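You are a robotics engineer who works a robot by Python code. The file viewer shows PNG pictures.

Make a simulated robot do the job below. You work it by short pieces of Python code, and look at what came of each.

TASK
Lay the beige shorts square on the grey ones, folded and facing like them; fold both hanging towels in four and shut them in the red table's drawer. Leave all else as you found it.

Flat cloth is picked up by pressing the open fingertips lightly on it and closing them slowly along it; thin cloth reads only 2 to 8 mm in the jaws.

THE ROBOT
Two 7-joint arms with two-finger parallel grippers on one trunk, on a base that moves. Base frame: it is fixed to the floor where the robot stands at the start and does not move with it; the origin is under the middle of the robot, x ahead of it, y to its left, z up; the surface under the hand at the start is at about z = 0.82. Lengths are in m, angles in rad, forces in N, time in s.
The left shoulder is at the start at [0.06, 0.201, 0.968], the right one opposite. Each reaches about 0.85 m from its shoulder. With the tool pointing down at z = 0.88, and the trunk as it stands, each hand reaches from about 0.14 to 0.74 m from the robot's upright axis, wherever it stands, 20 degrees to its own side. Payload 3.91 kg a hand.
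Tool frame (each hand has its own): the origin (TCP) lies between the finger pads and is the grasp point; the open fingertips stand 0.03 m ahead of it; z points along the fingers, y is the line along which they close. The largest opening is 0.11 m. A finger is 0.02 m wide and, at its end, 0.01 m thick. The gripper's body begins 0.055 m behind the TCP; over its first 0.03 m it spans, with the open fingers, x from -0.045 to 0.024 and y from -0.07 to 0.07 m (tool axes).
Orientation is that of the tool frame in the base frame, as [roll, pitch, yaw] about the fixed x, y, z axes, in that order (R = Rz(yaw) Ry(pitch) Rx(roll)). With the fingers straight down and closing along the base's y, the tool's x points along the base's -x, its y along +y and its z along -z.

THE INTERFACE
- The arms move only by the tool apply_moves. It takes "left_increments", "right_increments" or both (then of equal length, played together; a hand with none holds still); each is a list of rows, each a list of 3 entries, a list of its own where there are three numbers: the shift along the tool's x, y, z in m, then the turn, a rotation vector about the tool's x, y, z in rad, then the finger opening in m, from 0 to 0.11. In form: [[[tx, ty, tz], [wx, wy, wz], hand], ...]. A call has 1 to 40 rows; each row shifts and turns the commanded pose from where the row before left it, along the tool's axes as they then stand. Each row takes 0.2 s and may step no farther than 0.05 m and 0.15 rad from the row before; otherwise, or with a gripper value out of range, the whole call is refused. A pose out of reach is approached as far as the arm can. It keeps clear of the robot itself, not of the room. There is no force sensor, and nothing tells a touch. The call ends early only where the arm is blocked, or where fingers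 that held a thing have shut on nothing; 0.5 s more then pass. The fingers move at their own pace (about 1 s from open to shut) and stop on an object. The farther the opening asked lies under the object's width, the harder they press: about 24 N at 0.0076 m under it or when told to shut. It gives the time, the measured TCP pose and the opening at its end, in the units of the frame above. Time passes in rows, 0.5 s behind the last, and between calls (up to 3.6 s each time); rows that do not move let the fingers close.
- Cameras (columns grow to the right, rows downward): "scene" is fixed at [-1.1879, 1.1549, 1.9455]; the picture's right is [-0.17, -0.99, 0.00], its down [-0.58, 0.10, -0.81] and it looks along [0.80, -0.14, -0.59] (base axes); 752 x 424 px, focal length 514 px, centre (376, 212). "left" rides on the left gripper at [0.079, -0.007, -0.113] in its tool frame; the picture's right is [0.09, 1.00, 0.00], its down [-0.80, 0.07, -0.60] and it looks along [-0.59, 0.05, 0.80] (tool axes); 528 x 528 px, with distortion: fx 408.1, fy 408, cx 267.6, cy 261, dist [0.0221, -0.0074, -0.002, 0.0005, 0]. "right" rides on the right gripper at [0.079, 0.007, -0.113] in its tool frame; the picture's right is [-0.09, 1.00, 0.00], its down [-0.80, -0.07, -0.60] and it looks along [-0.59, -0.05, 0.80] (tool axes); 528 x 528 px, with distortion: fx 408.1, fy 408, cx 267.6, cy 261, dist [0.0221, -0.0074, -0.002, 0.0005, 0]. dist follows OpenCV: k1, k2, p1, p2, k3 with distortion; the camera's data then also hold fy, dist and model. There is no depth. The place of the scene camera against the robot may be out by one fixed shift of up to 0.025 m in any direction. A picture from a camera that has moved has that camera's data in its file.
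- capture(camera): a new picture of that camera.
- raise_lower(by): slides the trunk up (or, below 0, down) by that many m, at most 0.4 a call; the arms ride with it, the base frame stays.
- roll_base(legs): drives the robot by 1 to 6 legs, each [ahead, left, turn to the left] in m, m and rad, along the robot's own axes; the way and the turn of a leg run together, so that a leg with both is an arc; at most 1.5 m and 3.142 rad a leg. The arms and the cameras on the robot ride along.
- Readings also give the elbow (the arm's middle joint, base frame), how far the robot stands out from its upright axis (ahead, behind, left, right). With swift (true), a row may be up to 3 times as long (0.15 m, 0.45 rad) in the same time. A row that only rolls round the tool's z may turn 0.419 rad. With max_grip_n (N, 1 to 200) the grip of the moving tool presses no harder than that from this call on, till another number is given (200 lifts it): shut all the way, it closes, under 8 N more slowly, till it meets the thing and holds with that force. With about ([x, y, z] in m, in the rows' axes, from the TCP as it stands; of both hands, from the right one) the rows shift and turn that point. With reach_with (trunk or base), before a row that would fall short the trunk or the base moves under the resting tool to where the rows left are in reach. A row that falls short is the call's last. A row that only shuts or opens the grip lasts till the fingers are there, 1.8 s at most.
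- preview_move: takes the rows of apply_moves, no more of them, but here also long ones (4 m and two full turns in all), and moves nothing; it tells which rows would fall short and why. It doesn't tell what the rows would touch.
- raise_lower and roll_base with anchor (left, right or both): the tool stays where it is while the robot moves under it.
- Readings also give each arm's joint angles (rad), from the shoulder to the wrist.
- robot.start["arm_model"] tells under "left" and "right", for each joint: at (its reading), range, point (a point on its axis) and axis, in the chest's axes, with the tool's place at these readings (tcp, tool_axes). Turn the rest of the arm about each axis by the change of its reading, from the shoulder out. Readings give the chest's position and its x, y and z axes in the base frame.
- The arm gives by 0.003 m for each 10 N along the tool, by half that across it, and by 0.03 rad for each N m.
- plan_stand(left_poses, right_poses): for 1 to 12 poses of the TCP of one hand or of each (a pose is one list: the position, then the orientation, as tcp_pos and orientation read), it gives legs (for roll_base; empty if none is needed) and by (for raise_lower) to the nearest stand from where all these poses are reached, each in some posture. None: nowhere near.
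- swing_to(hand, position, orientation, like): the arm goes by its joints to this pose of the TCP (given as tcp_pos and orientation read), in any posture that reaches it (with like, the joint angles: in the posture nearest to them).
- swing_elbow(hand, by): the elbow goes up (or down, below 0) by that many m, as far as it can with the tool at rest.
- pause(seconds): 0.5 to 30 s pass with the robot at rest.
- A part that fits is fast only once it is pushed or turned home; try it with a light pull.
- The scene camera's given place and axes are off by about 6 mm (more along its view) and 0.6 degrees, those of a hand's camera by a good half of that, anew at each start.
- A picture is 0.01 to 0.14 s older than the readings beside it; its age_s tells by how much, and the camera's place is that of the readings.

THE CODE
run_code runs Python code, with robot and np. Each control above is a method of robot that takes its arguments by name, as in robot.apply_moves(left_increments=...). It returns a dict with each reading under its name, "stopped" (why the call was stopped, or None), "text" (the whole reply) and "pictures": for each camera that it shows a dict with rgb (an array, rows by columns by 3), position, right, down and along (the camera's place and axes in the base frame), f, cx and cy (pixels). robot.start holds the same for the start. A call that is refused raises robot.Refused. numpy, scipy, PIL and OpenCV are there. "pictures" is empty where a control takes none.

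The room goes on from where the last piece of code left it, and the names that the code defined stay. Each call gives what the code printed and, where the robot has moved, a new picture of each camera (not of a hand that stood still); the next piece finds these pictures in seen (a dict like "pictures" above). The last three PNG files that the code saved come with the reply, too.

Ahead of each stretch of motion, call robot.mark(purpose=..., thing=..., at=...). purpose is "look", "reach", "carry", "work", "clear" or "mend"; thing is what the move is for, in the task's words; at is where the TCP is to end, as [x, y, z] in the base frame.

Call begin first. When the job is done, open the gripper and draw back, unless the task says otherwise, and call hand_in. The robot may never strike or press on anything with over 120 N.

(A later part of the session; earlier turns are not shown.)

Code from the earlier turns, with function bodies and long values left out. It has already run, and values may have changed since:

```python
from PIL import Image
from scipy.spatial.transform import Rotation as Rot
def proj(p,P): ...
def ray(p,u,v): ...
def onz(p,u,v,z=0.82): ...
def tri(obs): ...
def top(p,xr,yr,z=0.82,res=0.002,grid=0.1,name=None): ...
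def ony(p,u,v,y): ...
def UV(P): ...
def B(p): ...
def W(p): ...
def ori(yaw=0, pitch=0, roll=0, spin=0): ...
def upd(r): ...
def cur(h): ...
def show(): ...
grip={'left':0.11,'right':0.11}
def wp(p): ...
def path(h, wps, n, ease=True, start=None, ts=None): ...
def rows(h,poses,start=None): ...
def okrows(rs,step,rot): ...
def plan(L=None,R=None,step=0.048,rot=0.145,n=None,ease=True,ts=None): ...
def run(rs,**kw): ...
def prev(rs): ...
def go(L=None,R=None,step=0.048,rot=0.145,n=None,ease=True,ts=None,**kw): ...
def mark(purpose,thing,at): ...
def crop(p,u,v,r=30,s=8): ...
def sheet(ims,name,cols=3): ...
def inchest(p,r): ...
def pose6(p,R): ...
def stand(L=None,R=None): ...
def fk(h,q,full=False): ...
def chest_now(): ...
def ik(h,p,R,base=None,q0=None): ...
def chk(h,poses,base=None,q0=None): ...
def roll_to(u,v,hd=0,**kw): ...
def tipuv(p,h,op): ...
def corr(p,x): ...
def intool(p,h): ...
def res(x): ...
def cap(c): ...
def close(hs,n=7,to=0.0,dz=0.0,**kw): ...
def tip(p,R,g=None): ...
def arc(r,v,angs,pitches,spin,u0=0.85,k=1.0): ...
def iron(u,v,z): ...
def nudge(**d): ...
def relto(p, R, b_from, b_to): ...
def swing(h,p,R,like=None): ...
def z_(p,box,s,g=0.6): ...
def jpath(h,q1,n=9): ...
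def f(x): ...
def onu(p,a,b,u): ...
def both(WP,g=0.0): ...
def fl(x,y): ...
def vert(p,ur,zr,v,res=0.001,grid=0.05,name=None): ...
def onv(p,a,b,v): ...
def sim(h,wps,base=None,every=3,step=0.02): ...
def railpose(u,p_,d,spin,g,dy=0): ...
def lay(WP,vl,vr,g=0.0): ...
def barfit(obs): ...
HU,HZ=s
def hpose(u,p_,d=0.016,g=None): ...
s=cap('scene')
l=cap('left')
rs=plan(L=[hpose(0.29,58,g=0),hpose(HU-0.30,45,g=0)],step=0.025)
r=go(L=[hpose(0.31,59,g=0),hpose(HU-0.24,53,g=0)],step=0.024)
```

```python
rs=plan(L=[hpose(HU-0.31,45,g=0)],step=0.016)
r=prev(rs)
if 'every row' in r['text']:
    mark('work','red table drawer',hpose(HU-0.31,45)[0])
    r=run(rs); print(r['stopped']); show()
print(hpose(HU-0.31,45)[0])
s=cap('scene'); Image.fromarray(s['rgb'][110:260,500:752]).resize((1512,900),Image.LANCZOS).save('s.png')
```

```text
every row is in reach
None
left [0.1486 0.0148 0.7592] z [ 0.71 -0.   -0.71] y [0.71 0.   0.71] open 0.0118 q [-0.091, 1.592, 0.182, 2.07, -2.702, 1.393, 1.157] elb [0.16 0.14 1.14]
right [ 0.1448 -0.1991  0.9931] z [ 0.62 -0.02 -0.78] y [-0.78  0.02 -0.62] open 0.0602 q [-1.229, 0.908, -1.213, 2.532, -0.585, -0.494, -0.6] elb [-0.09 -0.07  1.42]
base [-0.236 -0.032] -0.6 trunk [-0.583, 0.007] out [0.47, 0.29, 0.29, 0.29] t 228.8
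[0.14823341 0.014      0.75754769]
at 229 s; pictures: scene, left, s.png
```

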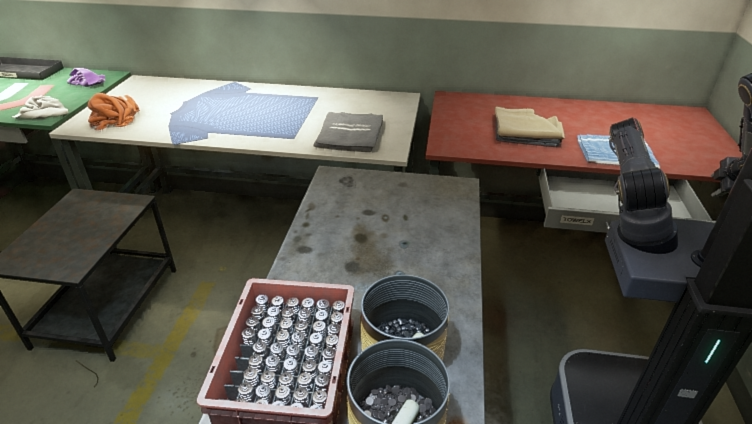

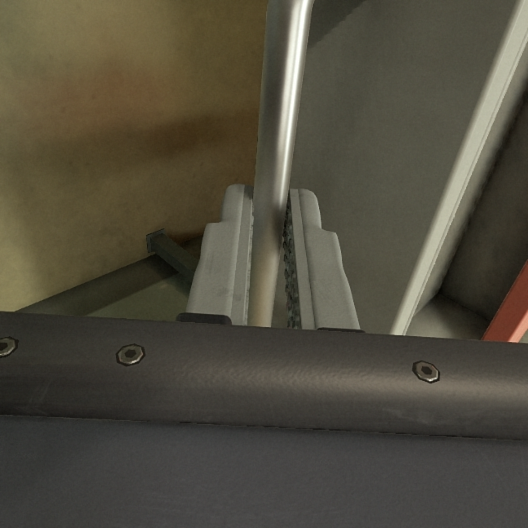

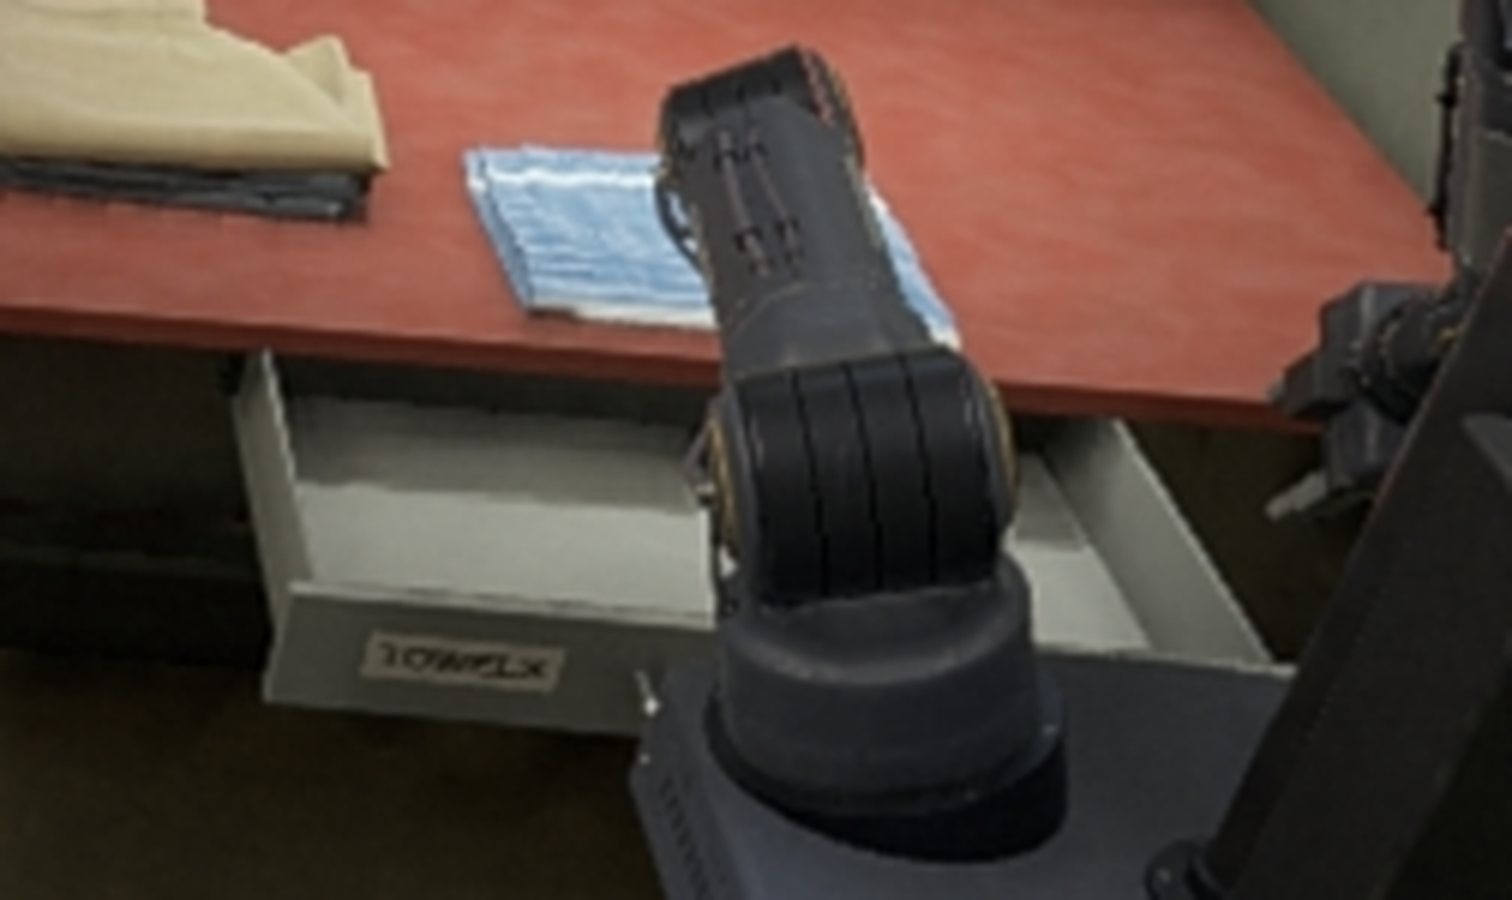

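```python
def skel(h,q,base):
    bu,bv,hd,cz=base; Rb=Rot.from_euler('z',hd,degrees=True)
    P,Rt,pts=fk(h,q,True)
    return Rb.apply(np.array([pts[1],pts[3],pts[5],pts[6],P]))+[bu,bv,cz]
def segd(A,Bb):
    def samp(S): return np.vstack([S[i]+np.outer(np.linspace(0,1,15),S[i+1]-S[i]) for i in range(len(S)-1)])
    a,b=samp(A),samp(Bb); D=np.linalg.norm(a[:,None]-b[None],axis=-1); i,j=np.unravel_index(D.argmin(),D.shape); return round(D.min(),3),i//15,j//15
VC=-0.019
for base in [(0.17,-0.04,0,1.138),(0.12,-0.04,0,1.138),(0.14,0.02,-20,1.138),(0.12,0.08,-25,1.138)]:
    print(base)
    ql=np.array([0.0,1.0,0.2,1.3,-0.5,1.0,2.4]);qr=np.array([-0.3,1.0,0.2,1.7,-0.75,0.7,1.0])
    for a in [0,30,60,90]:
        c=np.array([0.645,VC,0.86+(0.17 if a else 0)]); d=Rot.from_euler('z',a,degrees=True).apply([0.095,0,0])
        if a==0:
            best=None
            for q7 in [-2.5,2.5]:
                ql[6]=q7; o=ik('left',c+d,ori(0,0,0,180-a),base,ql); print('  try',o[0].round(2),o[1:])
                if best is None or o[2]<best[2]: best=o
            ql=best[0]
        ql,e1,e2,el=ik('left',c+d,ori(0,0,0,180-a),base,ql)
        qr,f1,f2,er=ik('right',c-d,ori(0,0,0,-a),base,qr)
        print(a,ql.round(2),e1,e2,el,'|',qr.round(2),f1,f2,er,segd(skel('left',ql,base),skel('right',qr,base)))
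```

```text
(0.17, -0.04, 0, 1.138)
  try [-0.2   1.28  0.15  1.14 -0.62  0.93 -2.47] (np.float64(0.0), np.float64(0.0), array([0.55, 0.14, 1.25]))
  try [-0.78  1.59 -1.12  1.14  1.01  1.07  2.98] (np.float64(0.0), np.float64(0.0), array([ 0.47, -0.06,  1.21]))
0 [-0.2   1.28  0.15  1.14 -0.62  0.93 -2.47] 0.0 0.0 [0.55 0.14 1.25] | [-0.45  1.09  0.08  1.83 -0.79  0.55  1.24] 0.0 0.0 [ 0.5  -0.17  1.33] (np.float64(0.148), np.int64(1), np.int64(1))
30 [-0.25  0.89  0.1   1.26 -0.45  1.16 -2.08] 0.0 0.0 [0.48 0.17 1.36] | [-0.25  0.65  0.37  1.86 -0.63  0.98  0.49] 0.0 0.0 [ 0.43 -0.29  1.41] (np.float64(0.17), np.int64(1), np.int64(1))
60 [-0.28  0.76 -0.03  1.46 -0.37  1.05 -1.63] 0.0 0.0 [0.45 0.19 1.39] | [-0.08  0.67  0.46  1.79 -0.7   1.04 -0.12] 0.0 0.0 [ 0.44 -0.32  1.39] (np.float64(0.19), np.int64(1), np.int64(1))
90 [-0.39  0.65 -0.17  1.67 -0.29  0.94 -1.14] 0.0 0.0 [0.42 0.18 1.42] | [ 0.02  0.76  0.55  1.63 -0.77  1.14 -0.7 ] 0.0 0.0 [ 0.46 -0.33  1.37] (np.float64(0.19), np.int64(1), np.int64(1))
(0.12, -0.04, 0, 1.138)
  try [-0.18  1.4   0.17  0.83 -0.59  1.08 -2.59] (np.float64(0.0), np.float64(0.0), array([0.51, 0.12, 1.21]))
  try [-0.67  1.87 -1.71  0.86  1.55  1.41  2.98] (np.float64(0.0022), np.float64(0.018), array([ 0.43, -0.06,  1.11]))
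0 [-0.18  1.4   0.17  0.83 -0.59  1.08 -2.59] 0.0 0.0 [0.51 0.12 1.21] | [-0.36  1.13  0.14  1.66 -0.77  0.66  1.11] 0.0 0.0 [ 0.46 -0.19  1.31] (np.float64(0.126), np.int64(1), np.int64(1))
30 [-0.23  1.03  0.11  0.98 -0.45  1.28 -2.16] 0.0 0.0 [0.46 0.16 1.33] | [-0.2   0.74  0.39  1.68 -0.66  1.06  0.41] 0.0 0.0 [ 0.4  -0.28  1.39] (np.float64(0.161), np.int64(1), np.int64(1))
60 [-0.25  0.88 -0.01  1.22 -0.36  1.15 -1.69] 0.0 0.0 [0.43 0.18 1.36] | [-0.04  0.77  0.48  1.6  -0.73  1.12 -0.19] 0.0 0.0 [ 0.41 -0.31  1.37] (np.float64(0.189), np.int64(1), np.int64(1))
90 [-0.33  0.76 -0.15  1.46 -0.28  1.03 -1.19] 0.0 0.0 [0.4  0.18 1.4 ] | [ 0.03  0.88  0.56  1.42 -0.8   1.23 -0.79] 0.0 0.0 [ 0.44 -0.32  1.34] (np.float64(0.19), np.int64(1), np.int64(1))
(0.14, 0.02, -20, 1.138)
  try [ 0.03  1.13  0.07  1.26 -0.57  0.84 -2.39] (np.float64(0.0), np.float64(0.0), array([0.57, 0.14, 1.27]))
  try [-0.57  1.51 -1.2   1.26  1.07  1.05  2.98] (np.float64(0.0), np.float64(0.0), array([ 0.47, -0.06,  1.22]))
0 [ 0.03  1.13  0.07  1.26 -0.57  0.84 -2.39] 0.0 0.0 [0.57 0.14 1.27] | [-0.48  1.23  0.24  1.56 -0.81  0.75  0.94] 0.0 0.0 [ 0.43 -0.19  1.29] (np.float64(0.159), np.int64(1), np.int64(1))
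30 [-0.04  0.73  0.02  1.39 -0.41  1.09 -2.01] 0.0 0.0 [0.5  0.19 1.38] | [-0.33  0.89  0.49  1.55 -0.72  1.13  0.26] 0.0 0.0 [ 0.36 -0.27  1.37] (np.float64(0.176), np.int64(1), np.int64(1))
60 [-0.1   0.6  -0.12  1.58 -0.34  0.99 -1.55] 0.0 0.0 [0.47 0.2  1.41] | [-0.21  0.95  0.57  1.44 -0.8   1.22 -0.34] 0.0 0.0 [ 0.37 -0.29  1.34] (np.float64(0.19), np.int64(1), np.int64(1))
90 [-0.22  0.5  -0.25  1.78 -0.3   0.9  -1.03] 0.0 0.0 [0.44 0.2  1.43] | [-0.19  1.07  0.64  1.22 -0.87  1.33 -0.95] 0.0 0.0 [ 0.4  -0.29  1.31] (np.float64(0.19), np.int64(1), np.int64(1))
(0.12, 0.08, -25, 1.138)
  try [ 0.03  1.18  0.08  1.12 -0.54  0.92 -2.36] (np.float64(0.0), np.float64(0.0), array([0.56, 0.16, 1.25]))
  try [-0.55  1.81 -1.69  1.16  1.56  1.38  2.98] (np.float64(0.0037), np.float64(0.035), array([ 0.43, -0.05,  1.12]))
0 [ 0.03  1.18  0.08  1.12 -0.54  0.92 -2.36] 0.0 0.0 [0.56 0.16 1.25] | [-0.41  1.25  0.26  1.48 -0.81  0.8   0.77] 0.0 0.0 [ 0.39 -0.17  1.28] (np.float64(0.157), np.int64(1), np.int64(1))
30 [-0.04  0.79  0.01  1.27 -0.4   1.14 -1.95] 0.0 0.0 [0.5  0.2  1.37] | [-0.29  0.94  0.49  1.44 -0.74  1.18  0.09] 0.0 0.0 [ 0.33 -0.23  1.35] (np.float64(0.179), np.int64(1), np.int64(1))
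60 [-0.1   0.66 -0.12  1.49 -0.32  1.03 -1.48] 0.0 0.0 [0.47 0.22 1.4 ] | [-0.2   1.02  0.57  1.29 -0.81  1.28 -0.52] 0.0 0.0 [ 0.34 -0.25  1.33] (np.float64(0.19), np.int64(1), np.int64(1))
90 [-0.23  0.56 -0.26  1.69 -0.27  0.93 -0.96] 0.0 0.0 [0.44 0.22 1.42] | [-0.2   1.15  0.63  1.03 -0.88  1.39 -1.14] 0.0 0.0 [ 0.37 -0.24  1.29] (np.float64(0.19), np.int64(1), np.int64(1))
at 229 s; pictures: none, as the robot has not moved
```

```python
p,R=cur('left'); z=R.apply([0,0,1])
wps=[(p,R,0.035),(p-0.04*z,R,0.04),(np.array([0.115,0.02,0.84]),ori(0,42,0,90),0.05),(np.array([0.16,0.04,0.94]),ori(0,38,0,90),0.065)]
rs=plan(L=wps,ts=np.array([2,4,6,9.0]),n=10)
print(okrows(rs['left'],0.05,0.15))
r=prev(rs)
if 'every row' in r['text']:
    mark('clear','red table drawer',wps[-1][0])
    r=run(rs); print(r['stopped']); show()
    BT=(0.14,0.01,-15,1.138); bn=chest_now()
    pl,Rl=relto([0.74,VC,0.97],ori(0,0,0,180),BT,bn); pr,Rr=relto([0.55,VC,0.97],ori(0,0,0,0),BT,bn)
    ql=chk('left',[(pl,Rl)],q0=[0.05,1.0,0.1,1.25,-0.58,0.85,-2.4]); jpath('left',ql)
    qr=chk('right',[(pr,Rr)],q0=[-0.3,1.0,0.35,1.7,-0.75,0.7,0.9]); jpath('right',qr)
    print(segd(skel('left',ql,bn),skel('right',qr,bn)))
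```

```text
True
left hand would fall short: row 4, 5 (row 4: the arm would meet the robot's body; short by 0.009 m and 0.0 rad; another posture of the arm reaches the last pose; with reach_with the robot looks for a place from which the rows are in reach)
at 229 s; pictures: scene
```

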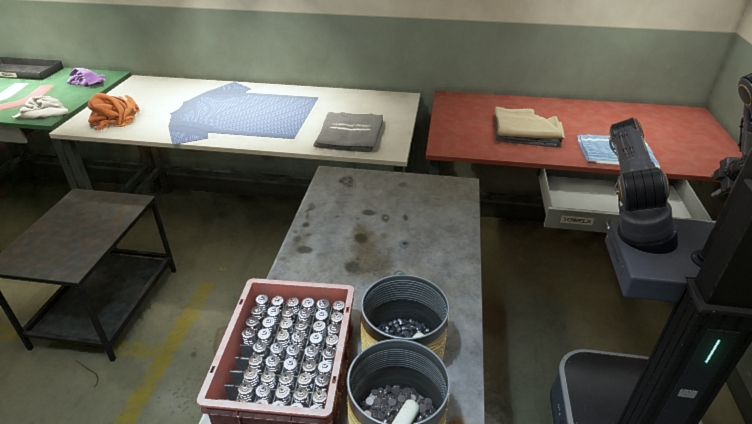

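```python
p,R=cur('left')
wps=[hpose(HU-0.31,42,d=0.014,g=0.03),hpose(HU-0.31,33,d=-0.022,g=0.034),(np.array([0.135,0.02,0.85]),ori(0,26,0,90),0.05),(np.array([0.18,0.04,0.94]),ori(0,22,0,90),0.065)]
rs=plan(L=wps,ts=np.array([2.5,5,7,10.0]),n=11)
print(okrows(rs['left'],0.05,0.15))
r=prev(rs)
if 'every row' in r['text']:
    mark('clear','red table drawer',wps[-1][0])
    r=run(rs); print(r['stopped']); show()
    BT=(0.14,0.01,-15,1.138); bn=chest_now()
    pl,Rl=relto([0.74,VC,0.97],ori(0,0,0,180),BT,bn); pr,Rr=relto([0.55,VC,0.97],ori(0,0,0,0),BT,bn)
    ql=chk('left',[(pl,Rl)],q0=[0.05,1.0,0.1,1.25,-0.58,0.85,-2.4]); jpath('left',ql)
    qr=chk('right',[(pr,Rr)],q0=[-0.3,1.0,0.35,1.7,-0.75,0.7,0.9]); jpath('right',qr)
    print(segd(skel('left',ql,bn),skel('right',qr,bn)))
```

```text
True
every row is in reach
None
left [0.1765 0.0379 0.9401] z [ 0.36 -0.01 -0.93] y [ 0.93 -0.01  0.36] open 0.065 q [-0.044, 0.789, 0.435, 2.164, -1.658, 0.733, 0.246] elb [0.06 0.24 1.37]
right [ 0.1447 -0.1989  0.9933] z [ 0.62 -0.02 -0.78] y [-0.78  0.02 -0.62] open 0.0602 q [-1.227, 0.906, -1.213, 2.529, -0.588, -0.49, -0.599] elb [-0.09 -0.07  1.42]
base [-0.236 -0.032] -0.6 trunk [-0.583, 0.007] out [0.46, 0.29, 0.35, 0.29] t 231.4
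left [0.353 0.092 0.97 ] [-0.07  0.99  0.15  1.21 -0.54  1.08 -2.43] 0.0 0.0 elb [0.11 0.21 1.32]
   [0.19 0.04 0.91] z [ 0.37 -0.01 -0.93] elb [0.06 0.24 1.37]
   [0.22 0.05 0.91] z [ 0.34  0.07 -0.94] elb [0.07 0.24 1.36]
   [0.24 0.07 0.91] z [ 0.29  0.12 -0.95] elb [0.08 0.24 1.36]
   [0.26 0.08 0.91] z [ 0.24  0.16 -0.96] elb [0.08 0.23 1.35]
   [0.28 0.09 0.91] z [ 0.18  0.17 -0.97] elb [0.09 0.23 1.34]
   [0.3  0.09 0.92] z [ 0.12  0.16 -0.98] elb [0.09 0.23 1.34]
   [0.32 0.1  0.92] z [ 0.06  0.13 -0.99] elb [0.1  0.22 1.33]
   [0.33 0.1  0.93] z [ 0.02  0.07 -1.  ] elb [0.1  0.22 1.33]
   [0.35 0.09 0.94] z [ 0. -0. -1.] elb [0.11 0.21 1.32]
right [0.169 0.045 0.97 ] [-0.43  0.97  0.35  1.63 -0.71  0.94  0.94] 0.0 0.0 elb [ 0.08 -0.19  1.36]
   [ 0.16 -0.2   0.97] z [ 0.62 -0.03 -0.78] elb [-0.09 -0.07  1.42]
   [ 0.17 -0.18  0.94] z [ 0.51 -0.05 -0.86] elb [-0.06 -0.08  1.42]
   [ 0.17 -0.15  0.91] z [ 0.41 -0.06 -0.91] elb [-0.04 -0.09  1.41]
   [ 0.16 -0.12  0.89] z [ 0.32 -0.07 -0.95] elb [-0.02 -0.1   1.4 ]
   [ 0.16 -0.09  0.88] z [ 0.24 -0.07 -0.97] elb [ 0.01 -0.11  1.4 ]
   [ 0.16 -0.05  0.87] z [ 0.17 -0.07 -0.98] elb [ 0.03 -0.13  1.39]
   [ 0.16 -0.01  0.88] z [ 0.1  -0.05 -0.99] elb [ 0.04 -0.15  1.38]
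   [0.16 0.02 0.91] z [ 0.05 -0.03 -1.  ] elb [ 0.06 -0.17  1.37]
   [0.17 0.04 0.94] z [ 0.  0. -1.] elb [ 0.08 -0.19  1.36]
(np.float64(0.141), np.int64(1), np.int64(1))
at 231 s; pictures: scene, left
```

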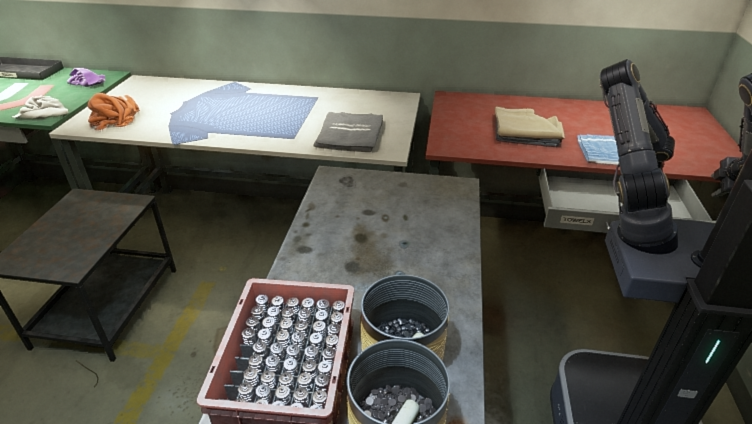

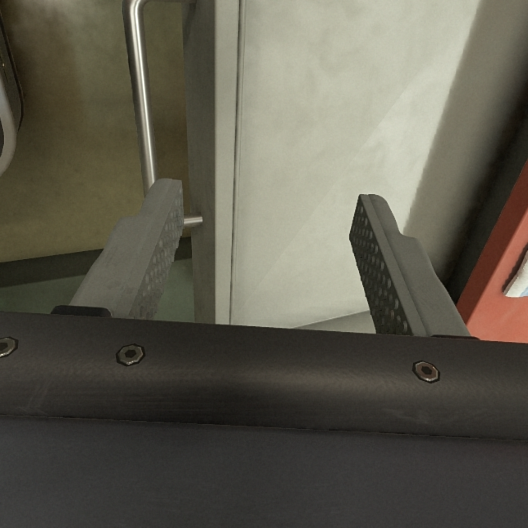

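```python
lA=cap('left'); sA=cap('scene')
mark('reach','blue towel',[0.74,VC,0.97])
r=swing('left',pl,Rl,ql); print(r['stopped'])
mark('reach','blue towel',[0.55,VC,0.97])
r=swing('right',pr,Rr,qr); print(r['stopped']); show()
lB=cap('left'); rB=cap('right'); sB=cap('scene')
```

```text
None
None
left [0.353  0.0921 0.9701] z [-0.  0. -1.] y [ 0.25 -0.97 -0.01] open 0.065 q [-0.072, 0.981, 0.164, 1.213, -0.553, 1.089, -2.416] elb [0.1  0.21 1.32]
right [0.169  0.0447 0.9704] z [-0.  0. -1.] y [-0.25  0.97  0.  ] open 0.0602 q [-0.452, 0.956, 0.314, 1.642, -0.677, 0.929, 0.925] elb [ 0.07 -0.19  1.36]
base [-0.236 -0.032] -0.6 trunk [-0.583, 0.007] out [0.69, 0.29, 0.32, 0.29] t 238.1
at 238 s; pictures: scene, right, left
```

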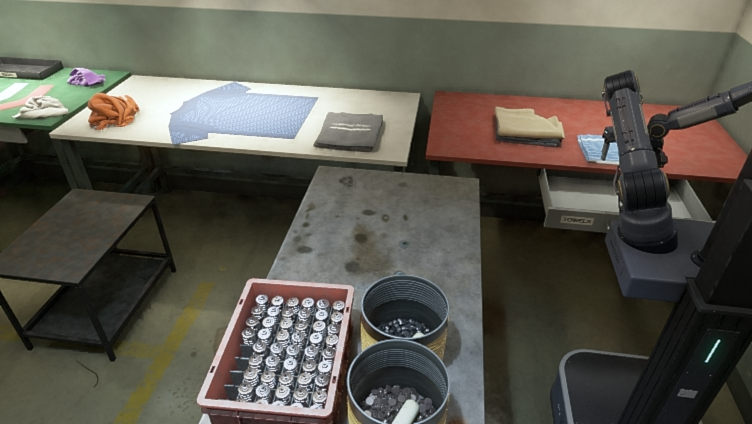

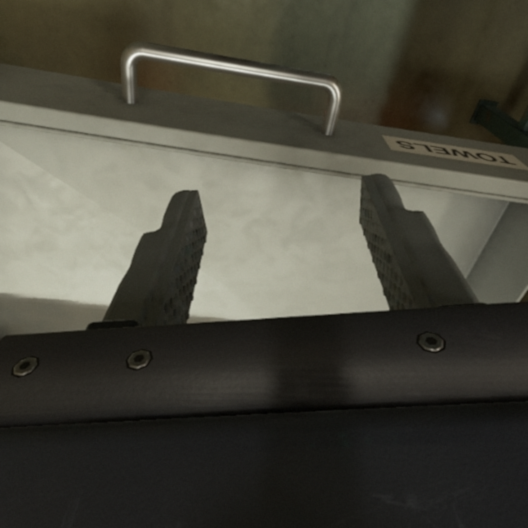

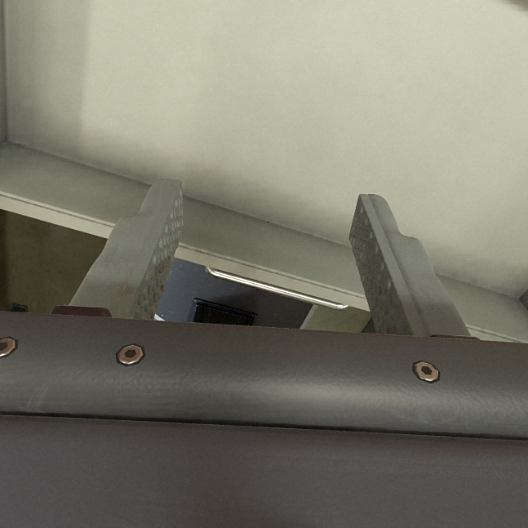

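```python
sh=[crop(lB,30,170,50,6),crop(lB,490,300,50,6),crop(rB,40,110,50,6),crop(rB,480,230,50,6)]
im=Image.new('RGB',(1200,1200))
for i,x in enumerate(sh): im.paste(x,((i%2)*600,(i//2)*600))
im.save('a.png')
Image.fromarray(lA['rgb']).resize((1056,1056),Image.BICUBIC).save('b.png')
```

```text
at 238 s; pictures: a.png, b.png
```

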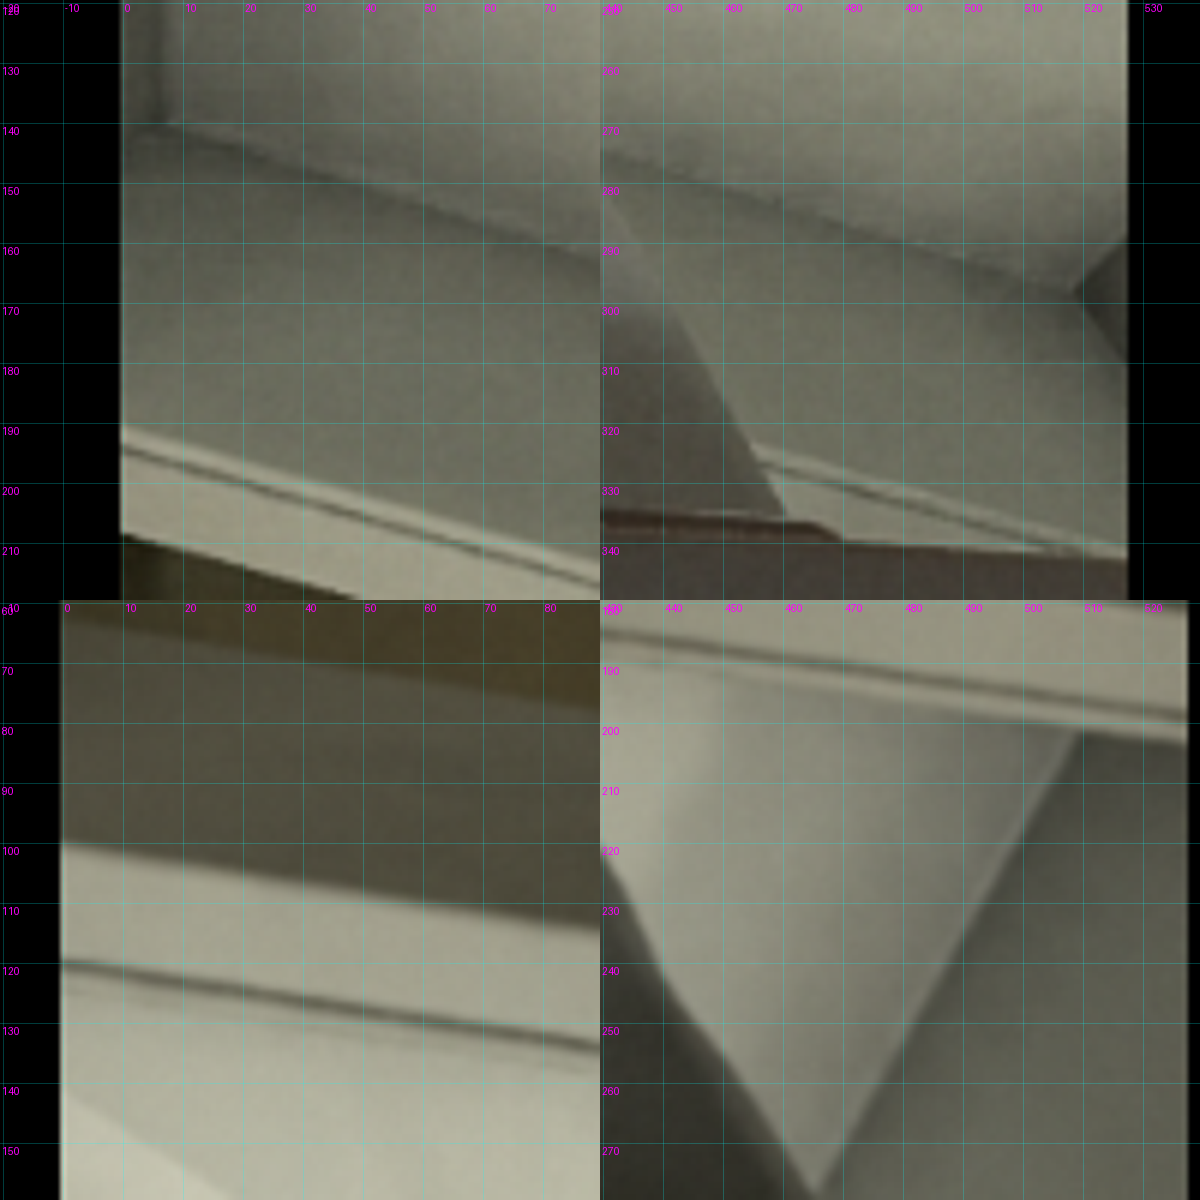

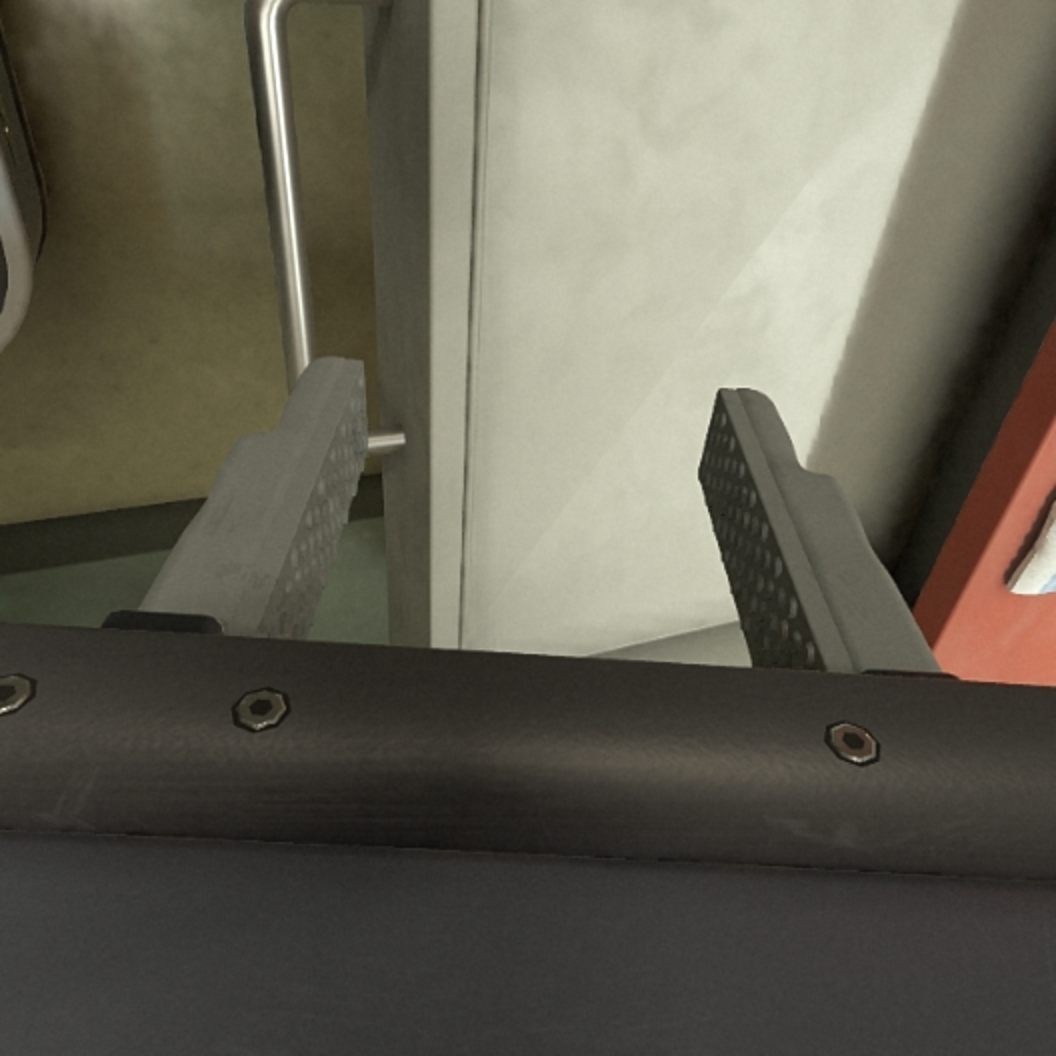

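```python
def lineuz(obs):
    A=[];b=[]
    for p,a,c in obs:
        d=ray(p,a,c); n=np.array([d[2],-d[0]]); n/=np.linalg.norm(n); A.append(n); b.append(n@p['position'][[0,2]])
    x=np.linalg.lstsq(np.array(A),np.array(b),rcond=None)[0]; return x.round(4),(np.array(A)@x-b).round(4)
print('outer top',lineuz([(lB,0,208.3),(lB,38,219),(rB,0,100.2),(rB,89,114.5),(lA,215,100),(lA,215,300)]))
o=lineuz([(lB,0,190.5),(lB,79,213.5),(lB,470,325),(rB,0,124),(rB,89,138.5),(rB,510,201)]);print('inner top',o)
ui=o[0][0]
for a,c in [(7.5,140),(79,163),(440,275),(518.5,298)]: print(onu(lB,a,c,ui).round(4))
zf=onu(lB,79,163,ui)[2]
print(onz(rB,509,201,zf),onz(rB,466,278,zf),onz(lA,300,328,zf),onz(lA,368,311,zf))
```

```text
outer top (array([0.1982, 0.7931]), array([-0.0001, -0.    , -0.0005, -0.0004,  0.0004,  0.0006]))
inner top (array([0.2154, 0.7922]), array([-0.0008, -0.0007,  0.0015, -0.0006, -0.0001,  0.0007]))
[0.2154 0.2996 0.7155]
[0.2154 0.2364 0.7159]
[ 0.2154 -0.1625  0.7127]
[ 0.2154 -0.2716  0.7096]
[0.24871206 0.29552702 0.71586478] [0.34799675 0.29676363 0.71586478] [ 0.33422524 -0.27043224  0.71586478] [ 0.43814209 -0.26750831  0.71586478]
at 238 s; pictures: none, as the robot has not moved
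```

```python
ZF=0.713
mark('reach','blue towel',[0.74,VC,0.97])
r=roll_to(0.14,0.01,-15); print(r['stopped']); show()
lC=cap('left'); rC=cap('right')
a=top(lC,(0.46,0.84),(-0.22,0.18),z=0.826,res=0.0006,grid=0.05); b=top(rC,(0.46,0.84),(-0.22,0.18),z=0.826,res=0.0006,grid=0.05)
im=Image.new('RGB',(a.width*2,a.height)); im.paste(a,(0,0)); im.paste(b,(a.width,0)); im.save('a.png')
```

```text
None
left [ 0.7338 -0.0184  0.9698] z [-0.    0.01 -1.  ] y [ 0.   -1.   -0.01] open 0.065 q [-0.072, 0.981, 0.164, 1.213, -0.553, 1.089, -2.417] elb [0.52 0.16 1.32]
right [ 0.5437 -0.0174  0.9697] z [-0.  0. -1.] y [0.01 1.   0.  ] open 0.0602 q [-0.452, 0.958, 0.314, 1.642, -0.679, 0.929, 0.923] elb [ 0.39 -0.22  1.36]
base [0.132 0.013] -15.1 trunk [-0.583, 0.007] out [0.69, 0.29, 0.32, 0.29] t 240.9
at 241 s; pictures: scene, right, left, a.png
```

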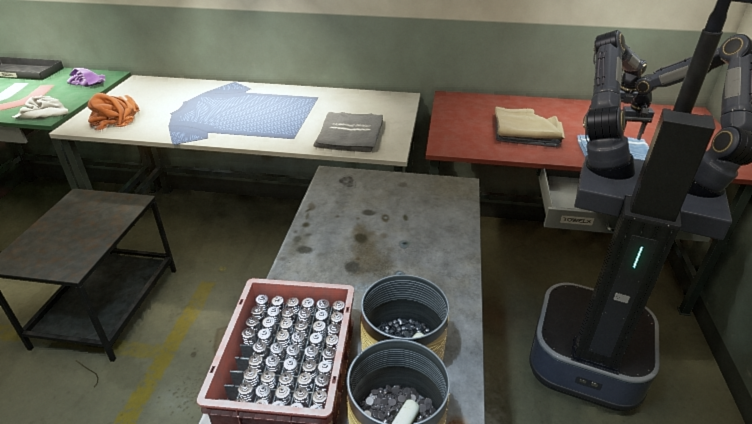

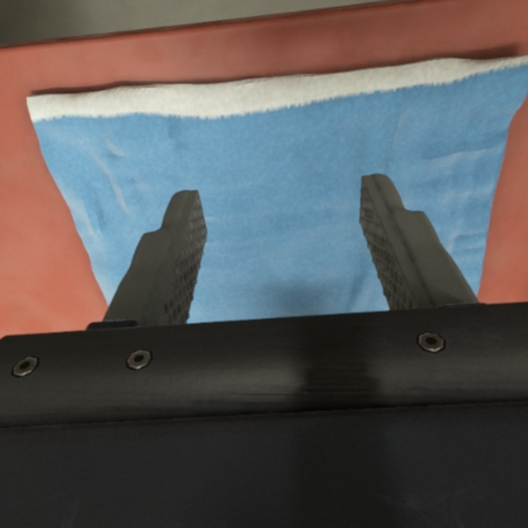

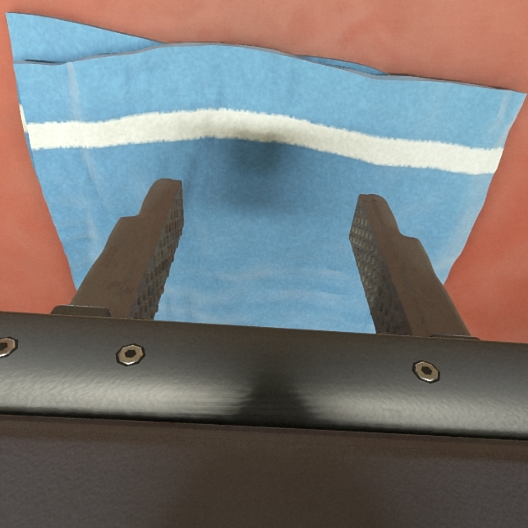

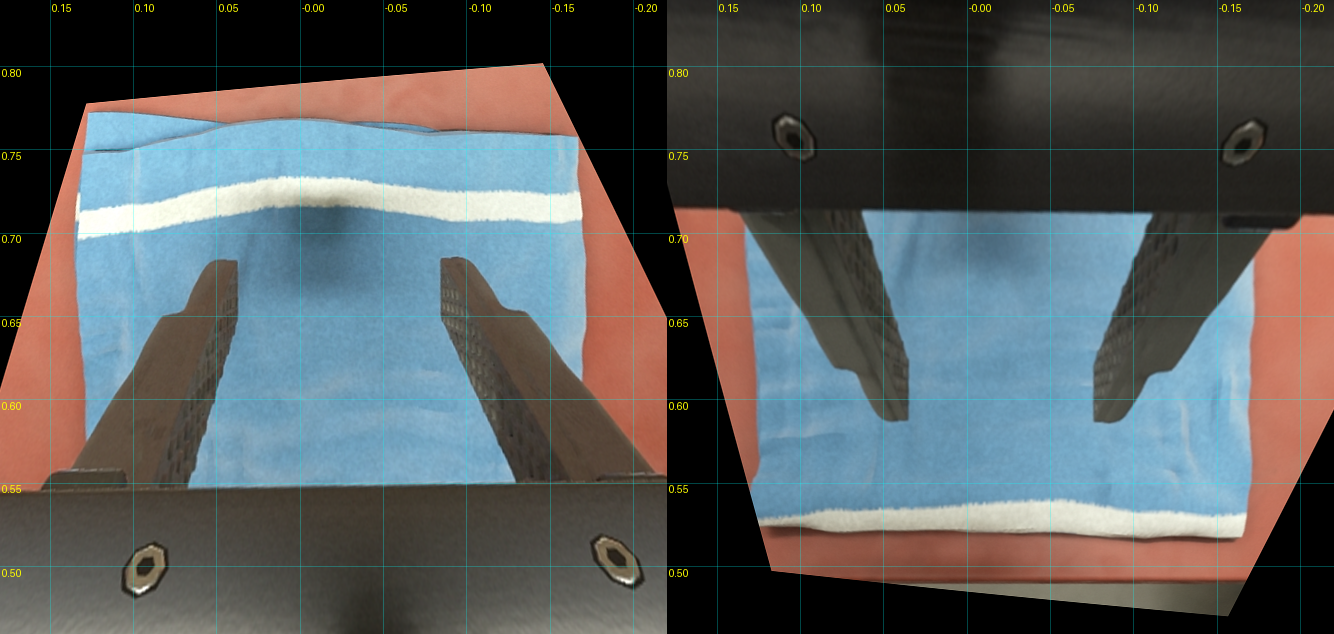

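```python
L=[([0.735,-0.018,0.875],ori(0,0,0,180),0.06),([0.735,-0.018,0.8555],ori(0,0,0,180),0.06)]
R_=[([0.552,-0.0195,0.875],ori(0,0,0,0),0.06),([0.552,-0.0195,0.8555],ori(0,0,0,0),0.06)]
rs=plan(L,R_,n=7,ts=np.array([4,7.0]))
r=prev(rs)
if 'every row' in r['text']:
    mark('reach','blue towel',L[-1][0])
    r=run(rs); print(r['stopped']); show()
```

```text
every row is in reach
None
left [ 0.7348 -0.0183  0.8569] z [-0.  0. -1.] y [ 0. -1. -0.] open 0.0592 q [-0.019, 1.19, 0.122, 1.183, -0.611, 0.894, -2.395] elb [0.55 0.15 1.26]
right [ 0.5521 -0.0196  0.8574] z [-0.  0. -1.] y [0.01 1.   0.  ] open 0.0602 q [-0.452, 1.203, 0.187, 1.59, -0.775, 0.707, 0.967] elb [ 0.43 -0.19  1.3 ]
base [0.132 0.013] -15.1 trunk [-0.583, 0.007] out [0.69, 0.29, 0.31, 0.29] t 242.7
at 243 s; pictures: scene, right, left
```

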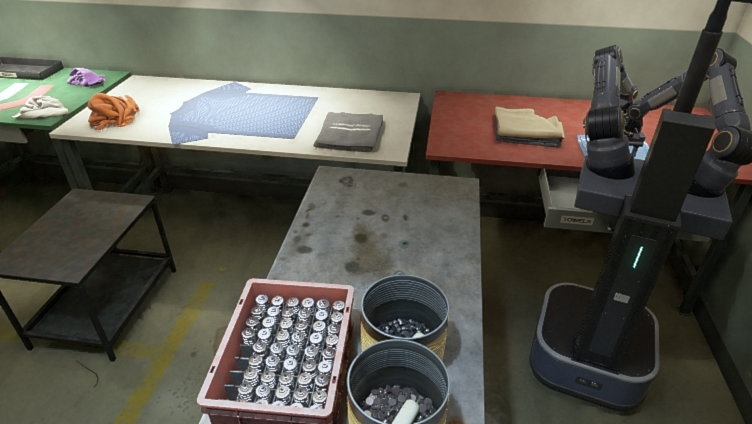

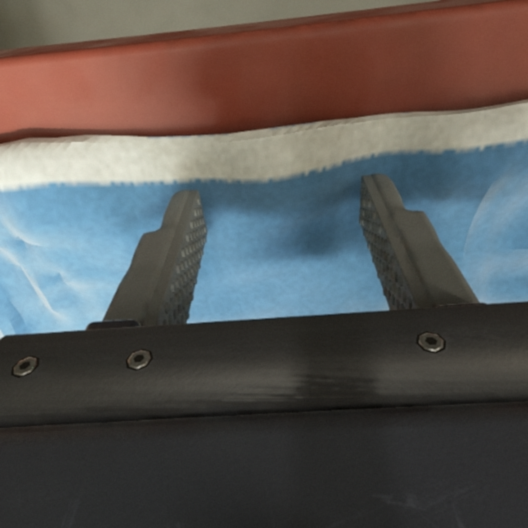

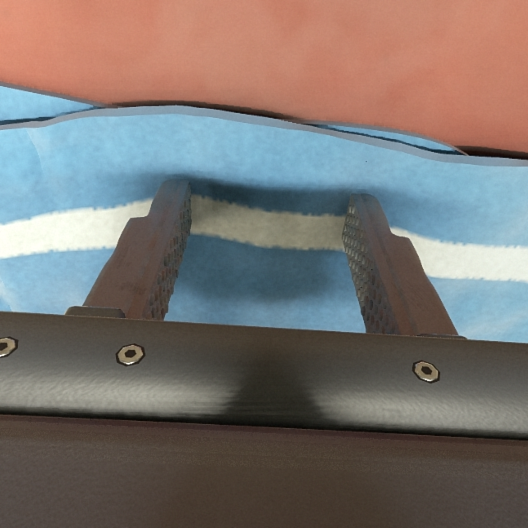

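```python
mark('work','blue towel',[0.735,-0.018,0.856])
r=close(['left','right'],n=8); print(r['stopped']); show()
```

```text
None
left [ 0.7346 -0.0184  0.8569] z [-0.   -0.01 -1.  ] y [ 0.   -1.    0.01] open 0.0083 q [-0.016, 1.189, 0.126, 1.189, -0.609, 0.888, -2.395] elb [0.55 0.15 1.26]
right [ 0.5525 -0.0189  0.8576] z [-0.  0. -1.] y [-0.  1.  0.] open 0.0118 q [-0.454, 1.203, 0.185, 1.59, -0.777, 0.707, 0.962] elb [ 0.43 -0.18  1.3 ]
base [0.132 0.013] -15.1 trunk [-0.583, 0.007] out [0.69, 0.29, 0.31, 0.29] t 246.4
at 246 s; pictures: scene, right, left
```

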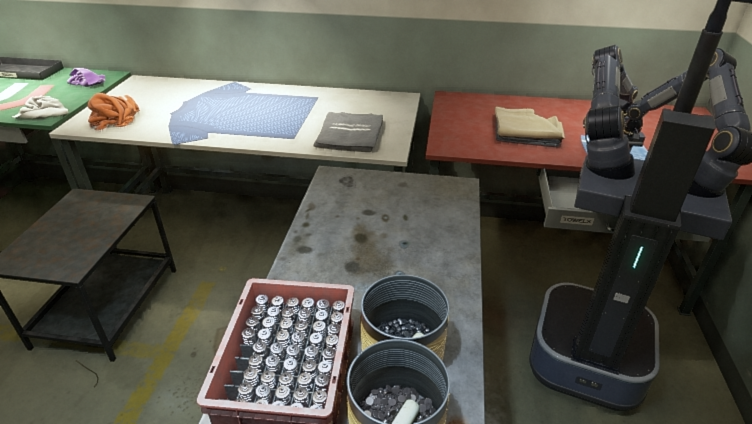

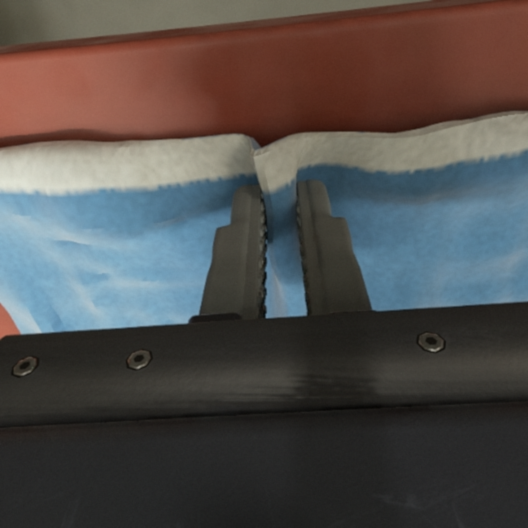

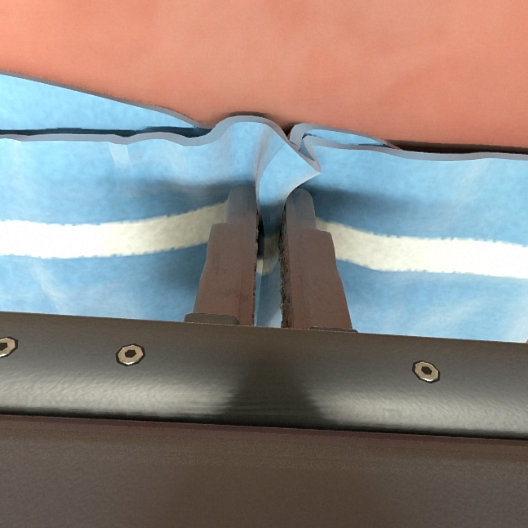

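```python
L=[([0.736,-0.018,0.915],ori(0,0,0,180),0.0)]
R_=[([0.551,-0.0195,0.915],ori(0,0,0,0),0.0)]
mark('work','blue towel',L[-1][0])
r=go(L,R_,n=5); print(r['stopped']); show()
```

```text
None
left [ 0.7354 -0.0178  0.9139] z [ 0.    0.01 -1.  ] y [-0.   -1.   -0.01] open 0.0083 q [-0.044, 1.079, 0.147, 1.215, -0.593, 0.983, -2.403] elb [0.54 0.16 1.29]
right [ 0.5512 -0.0201  0.9128] z [-0.  0. -1.] y [-0.  1.  0.] open 0.0115 q [-0.447, 1.079, 0.251, 1.623, -0.738, 0.812, 0.939] elb [ 0.41 -0.2   1.33]
base [0.132 0.013] -15.1 trunk [-0.583, 0.007] out [0.69, 0.29, 0.32, 0.29] t 247.9
at 248 s; pictures: scene, right, left
```

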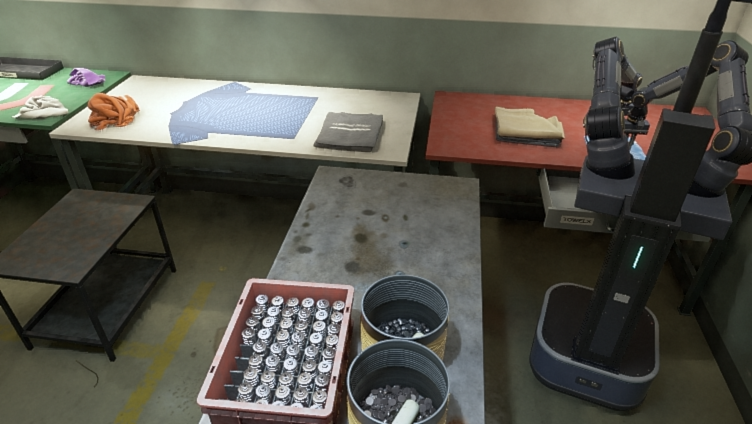

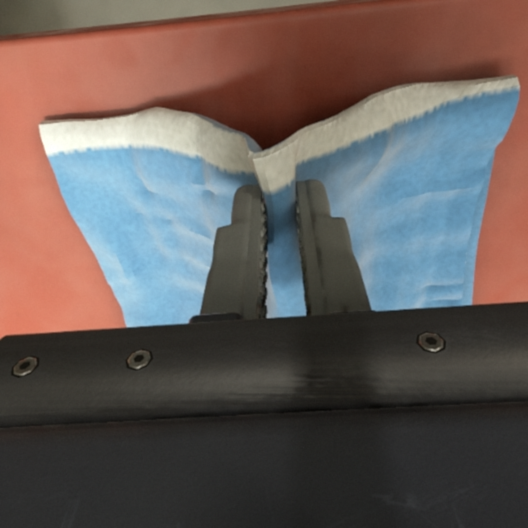

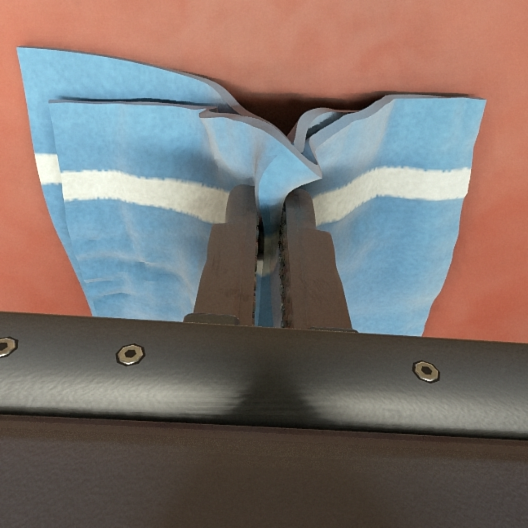

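```python
L=[([0.736,-0.018,1.01],ori(0,0,0,180),0.0)]
R_=[([0.551,-0.0195,1.01],ori(0,0,0,0),0.0)]
mark('work','blue towel',L[-1][0])
r=go(L,R_,n=6); print(r['stopped']); show()
lD=cap('left'); rD=cap('right')
im=Image.new('RGB',(1400,700)); im.paste(Image.fromarray(lD['rgb'][0:350,90:440]).resize((700,700),Image.BICUBIC),(0,0)); im.paste(Image.fromarray(rD['rgb'][0:350,90:440]).resize((700,700),Image.BICUBIC),(700,0)); im.save('a.png')
```

```text
None
left [ 0.7364 -0.0179  1.0103] z [-0. -0. -1.] y [ 0. -1.  0.] open 0.0083 q [-0.077, 0.927, 0.194, 1.182, -0.541, 1.173, -2.431] elb [0.52 0.17 1.34]
right [ 0.5514 -0.0197  1.0105] z [ 0.  0. -1.] y [0. 1. 0.] open 0.0115 q [-0.463, 0.892, 0.33, 1.597, -0.621, 1.023, 0.862] elb [ 0.37 -0.22  1.38]
base [0.132 0.013] -15.1 trunk [-0.583, 0.007] out [0.69, 0.29, 0.33, 0.29] t 249.6
at 250 s; pictures: scene, right, left, a.png
```

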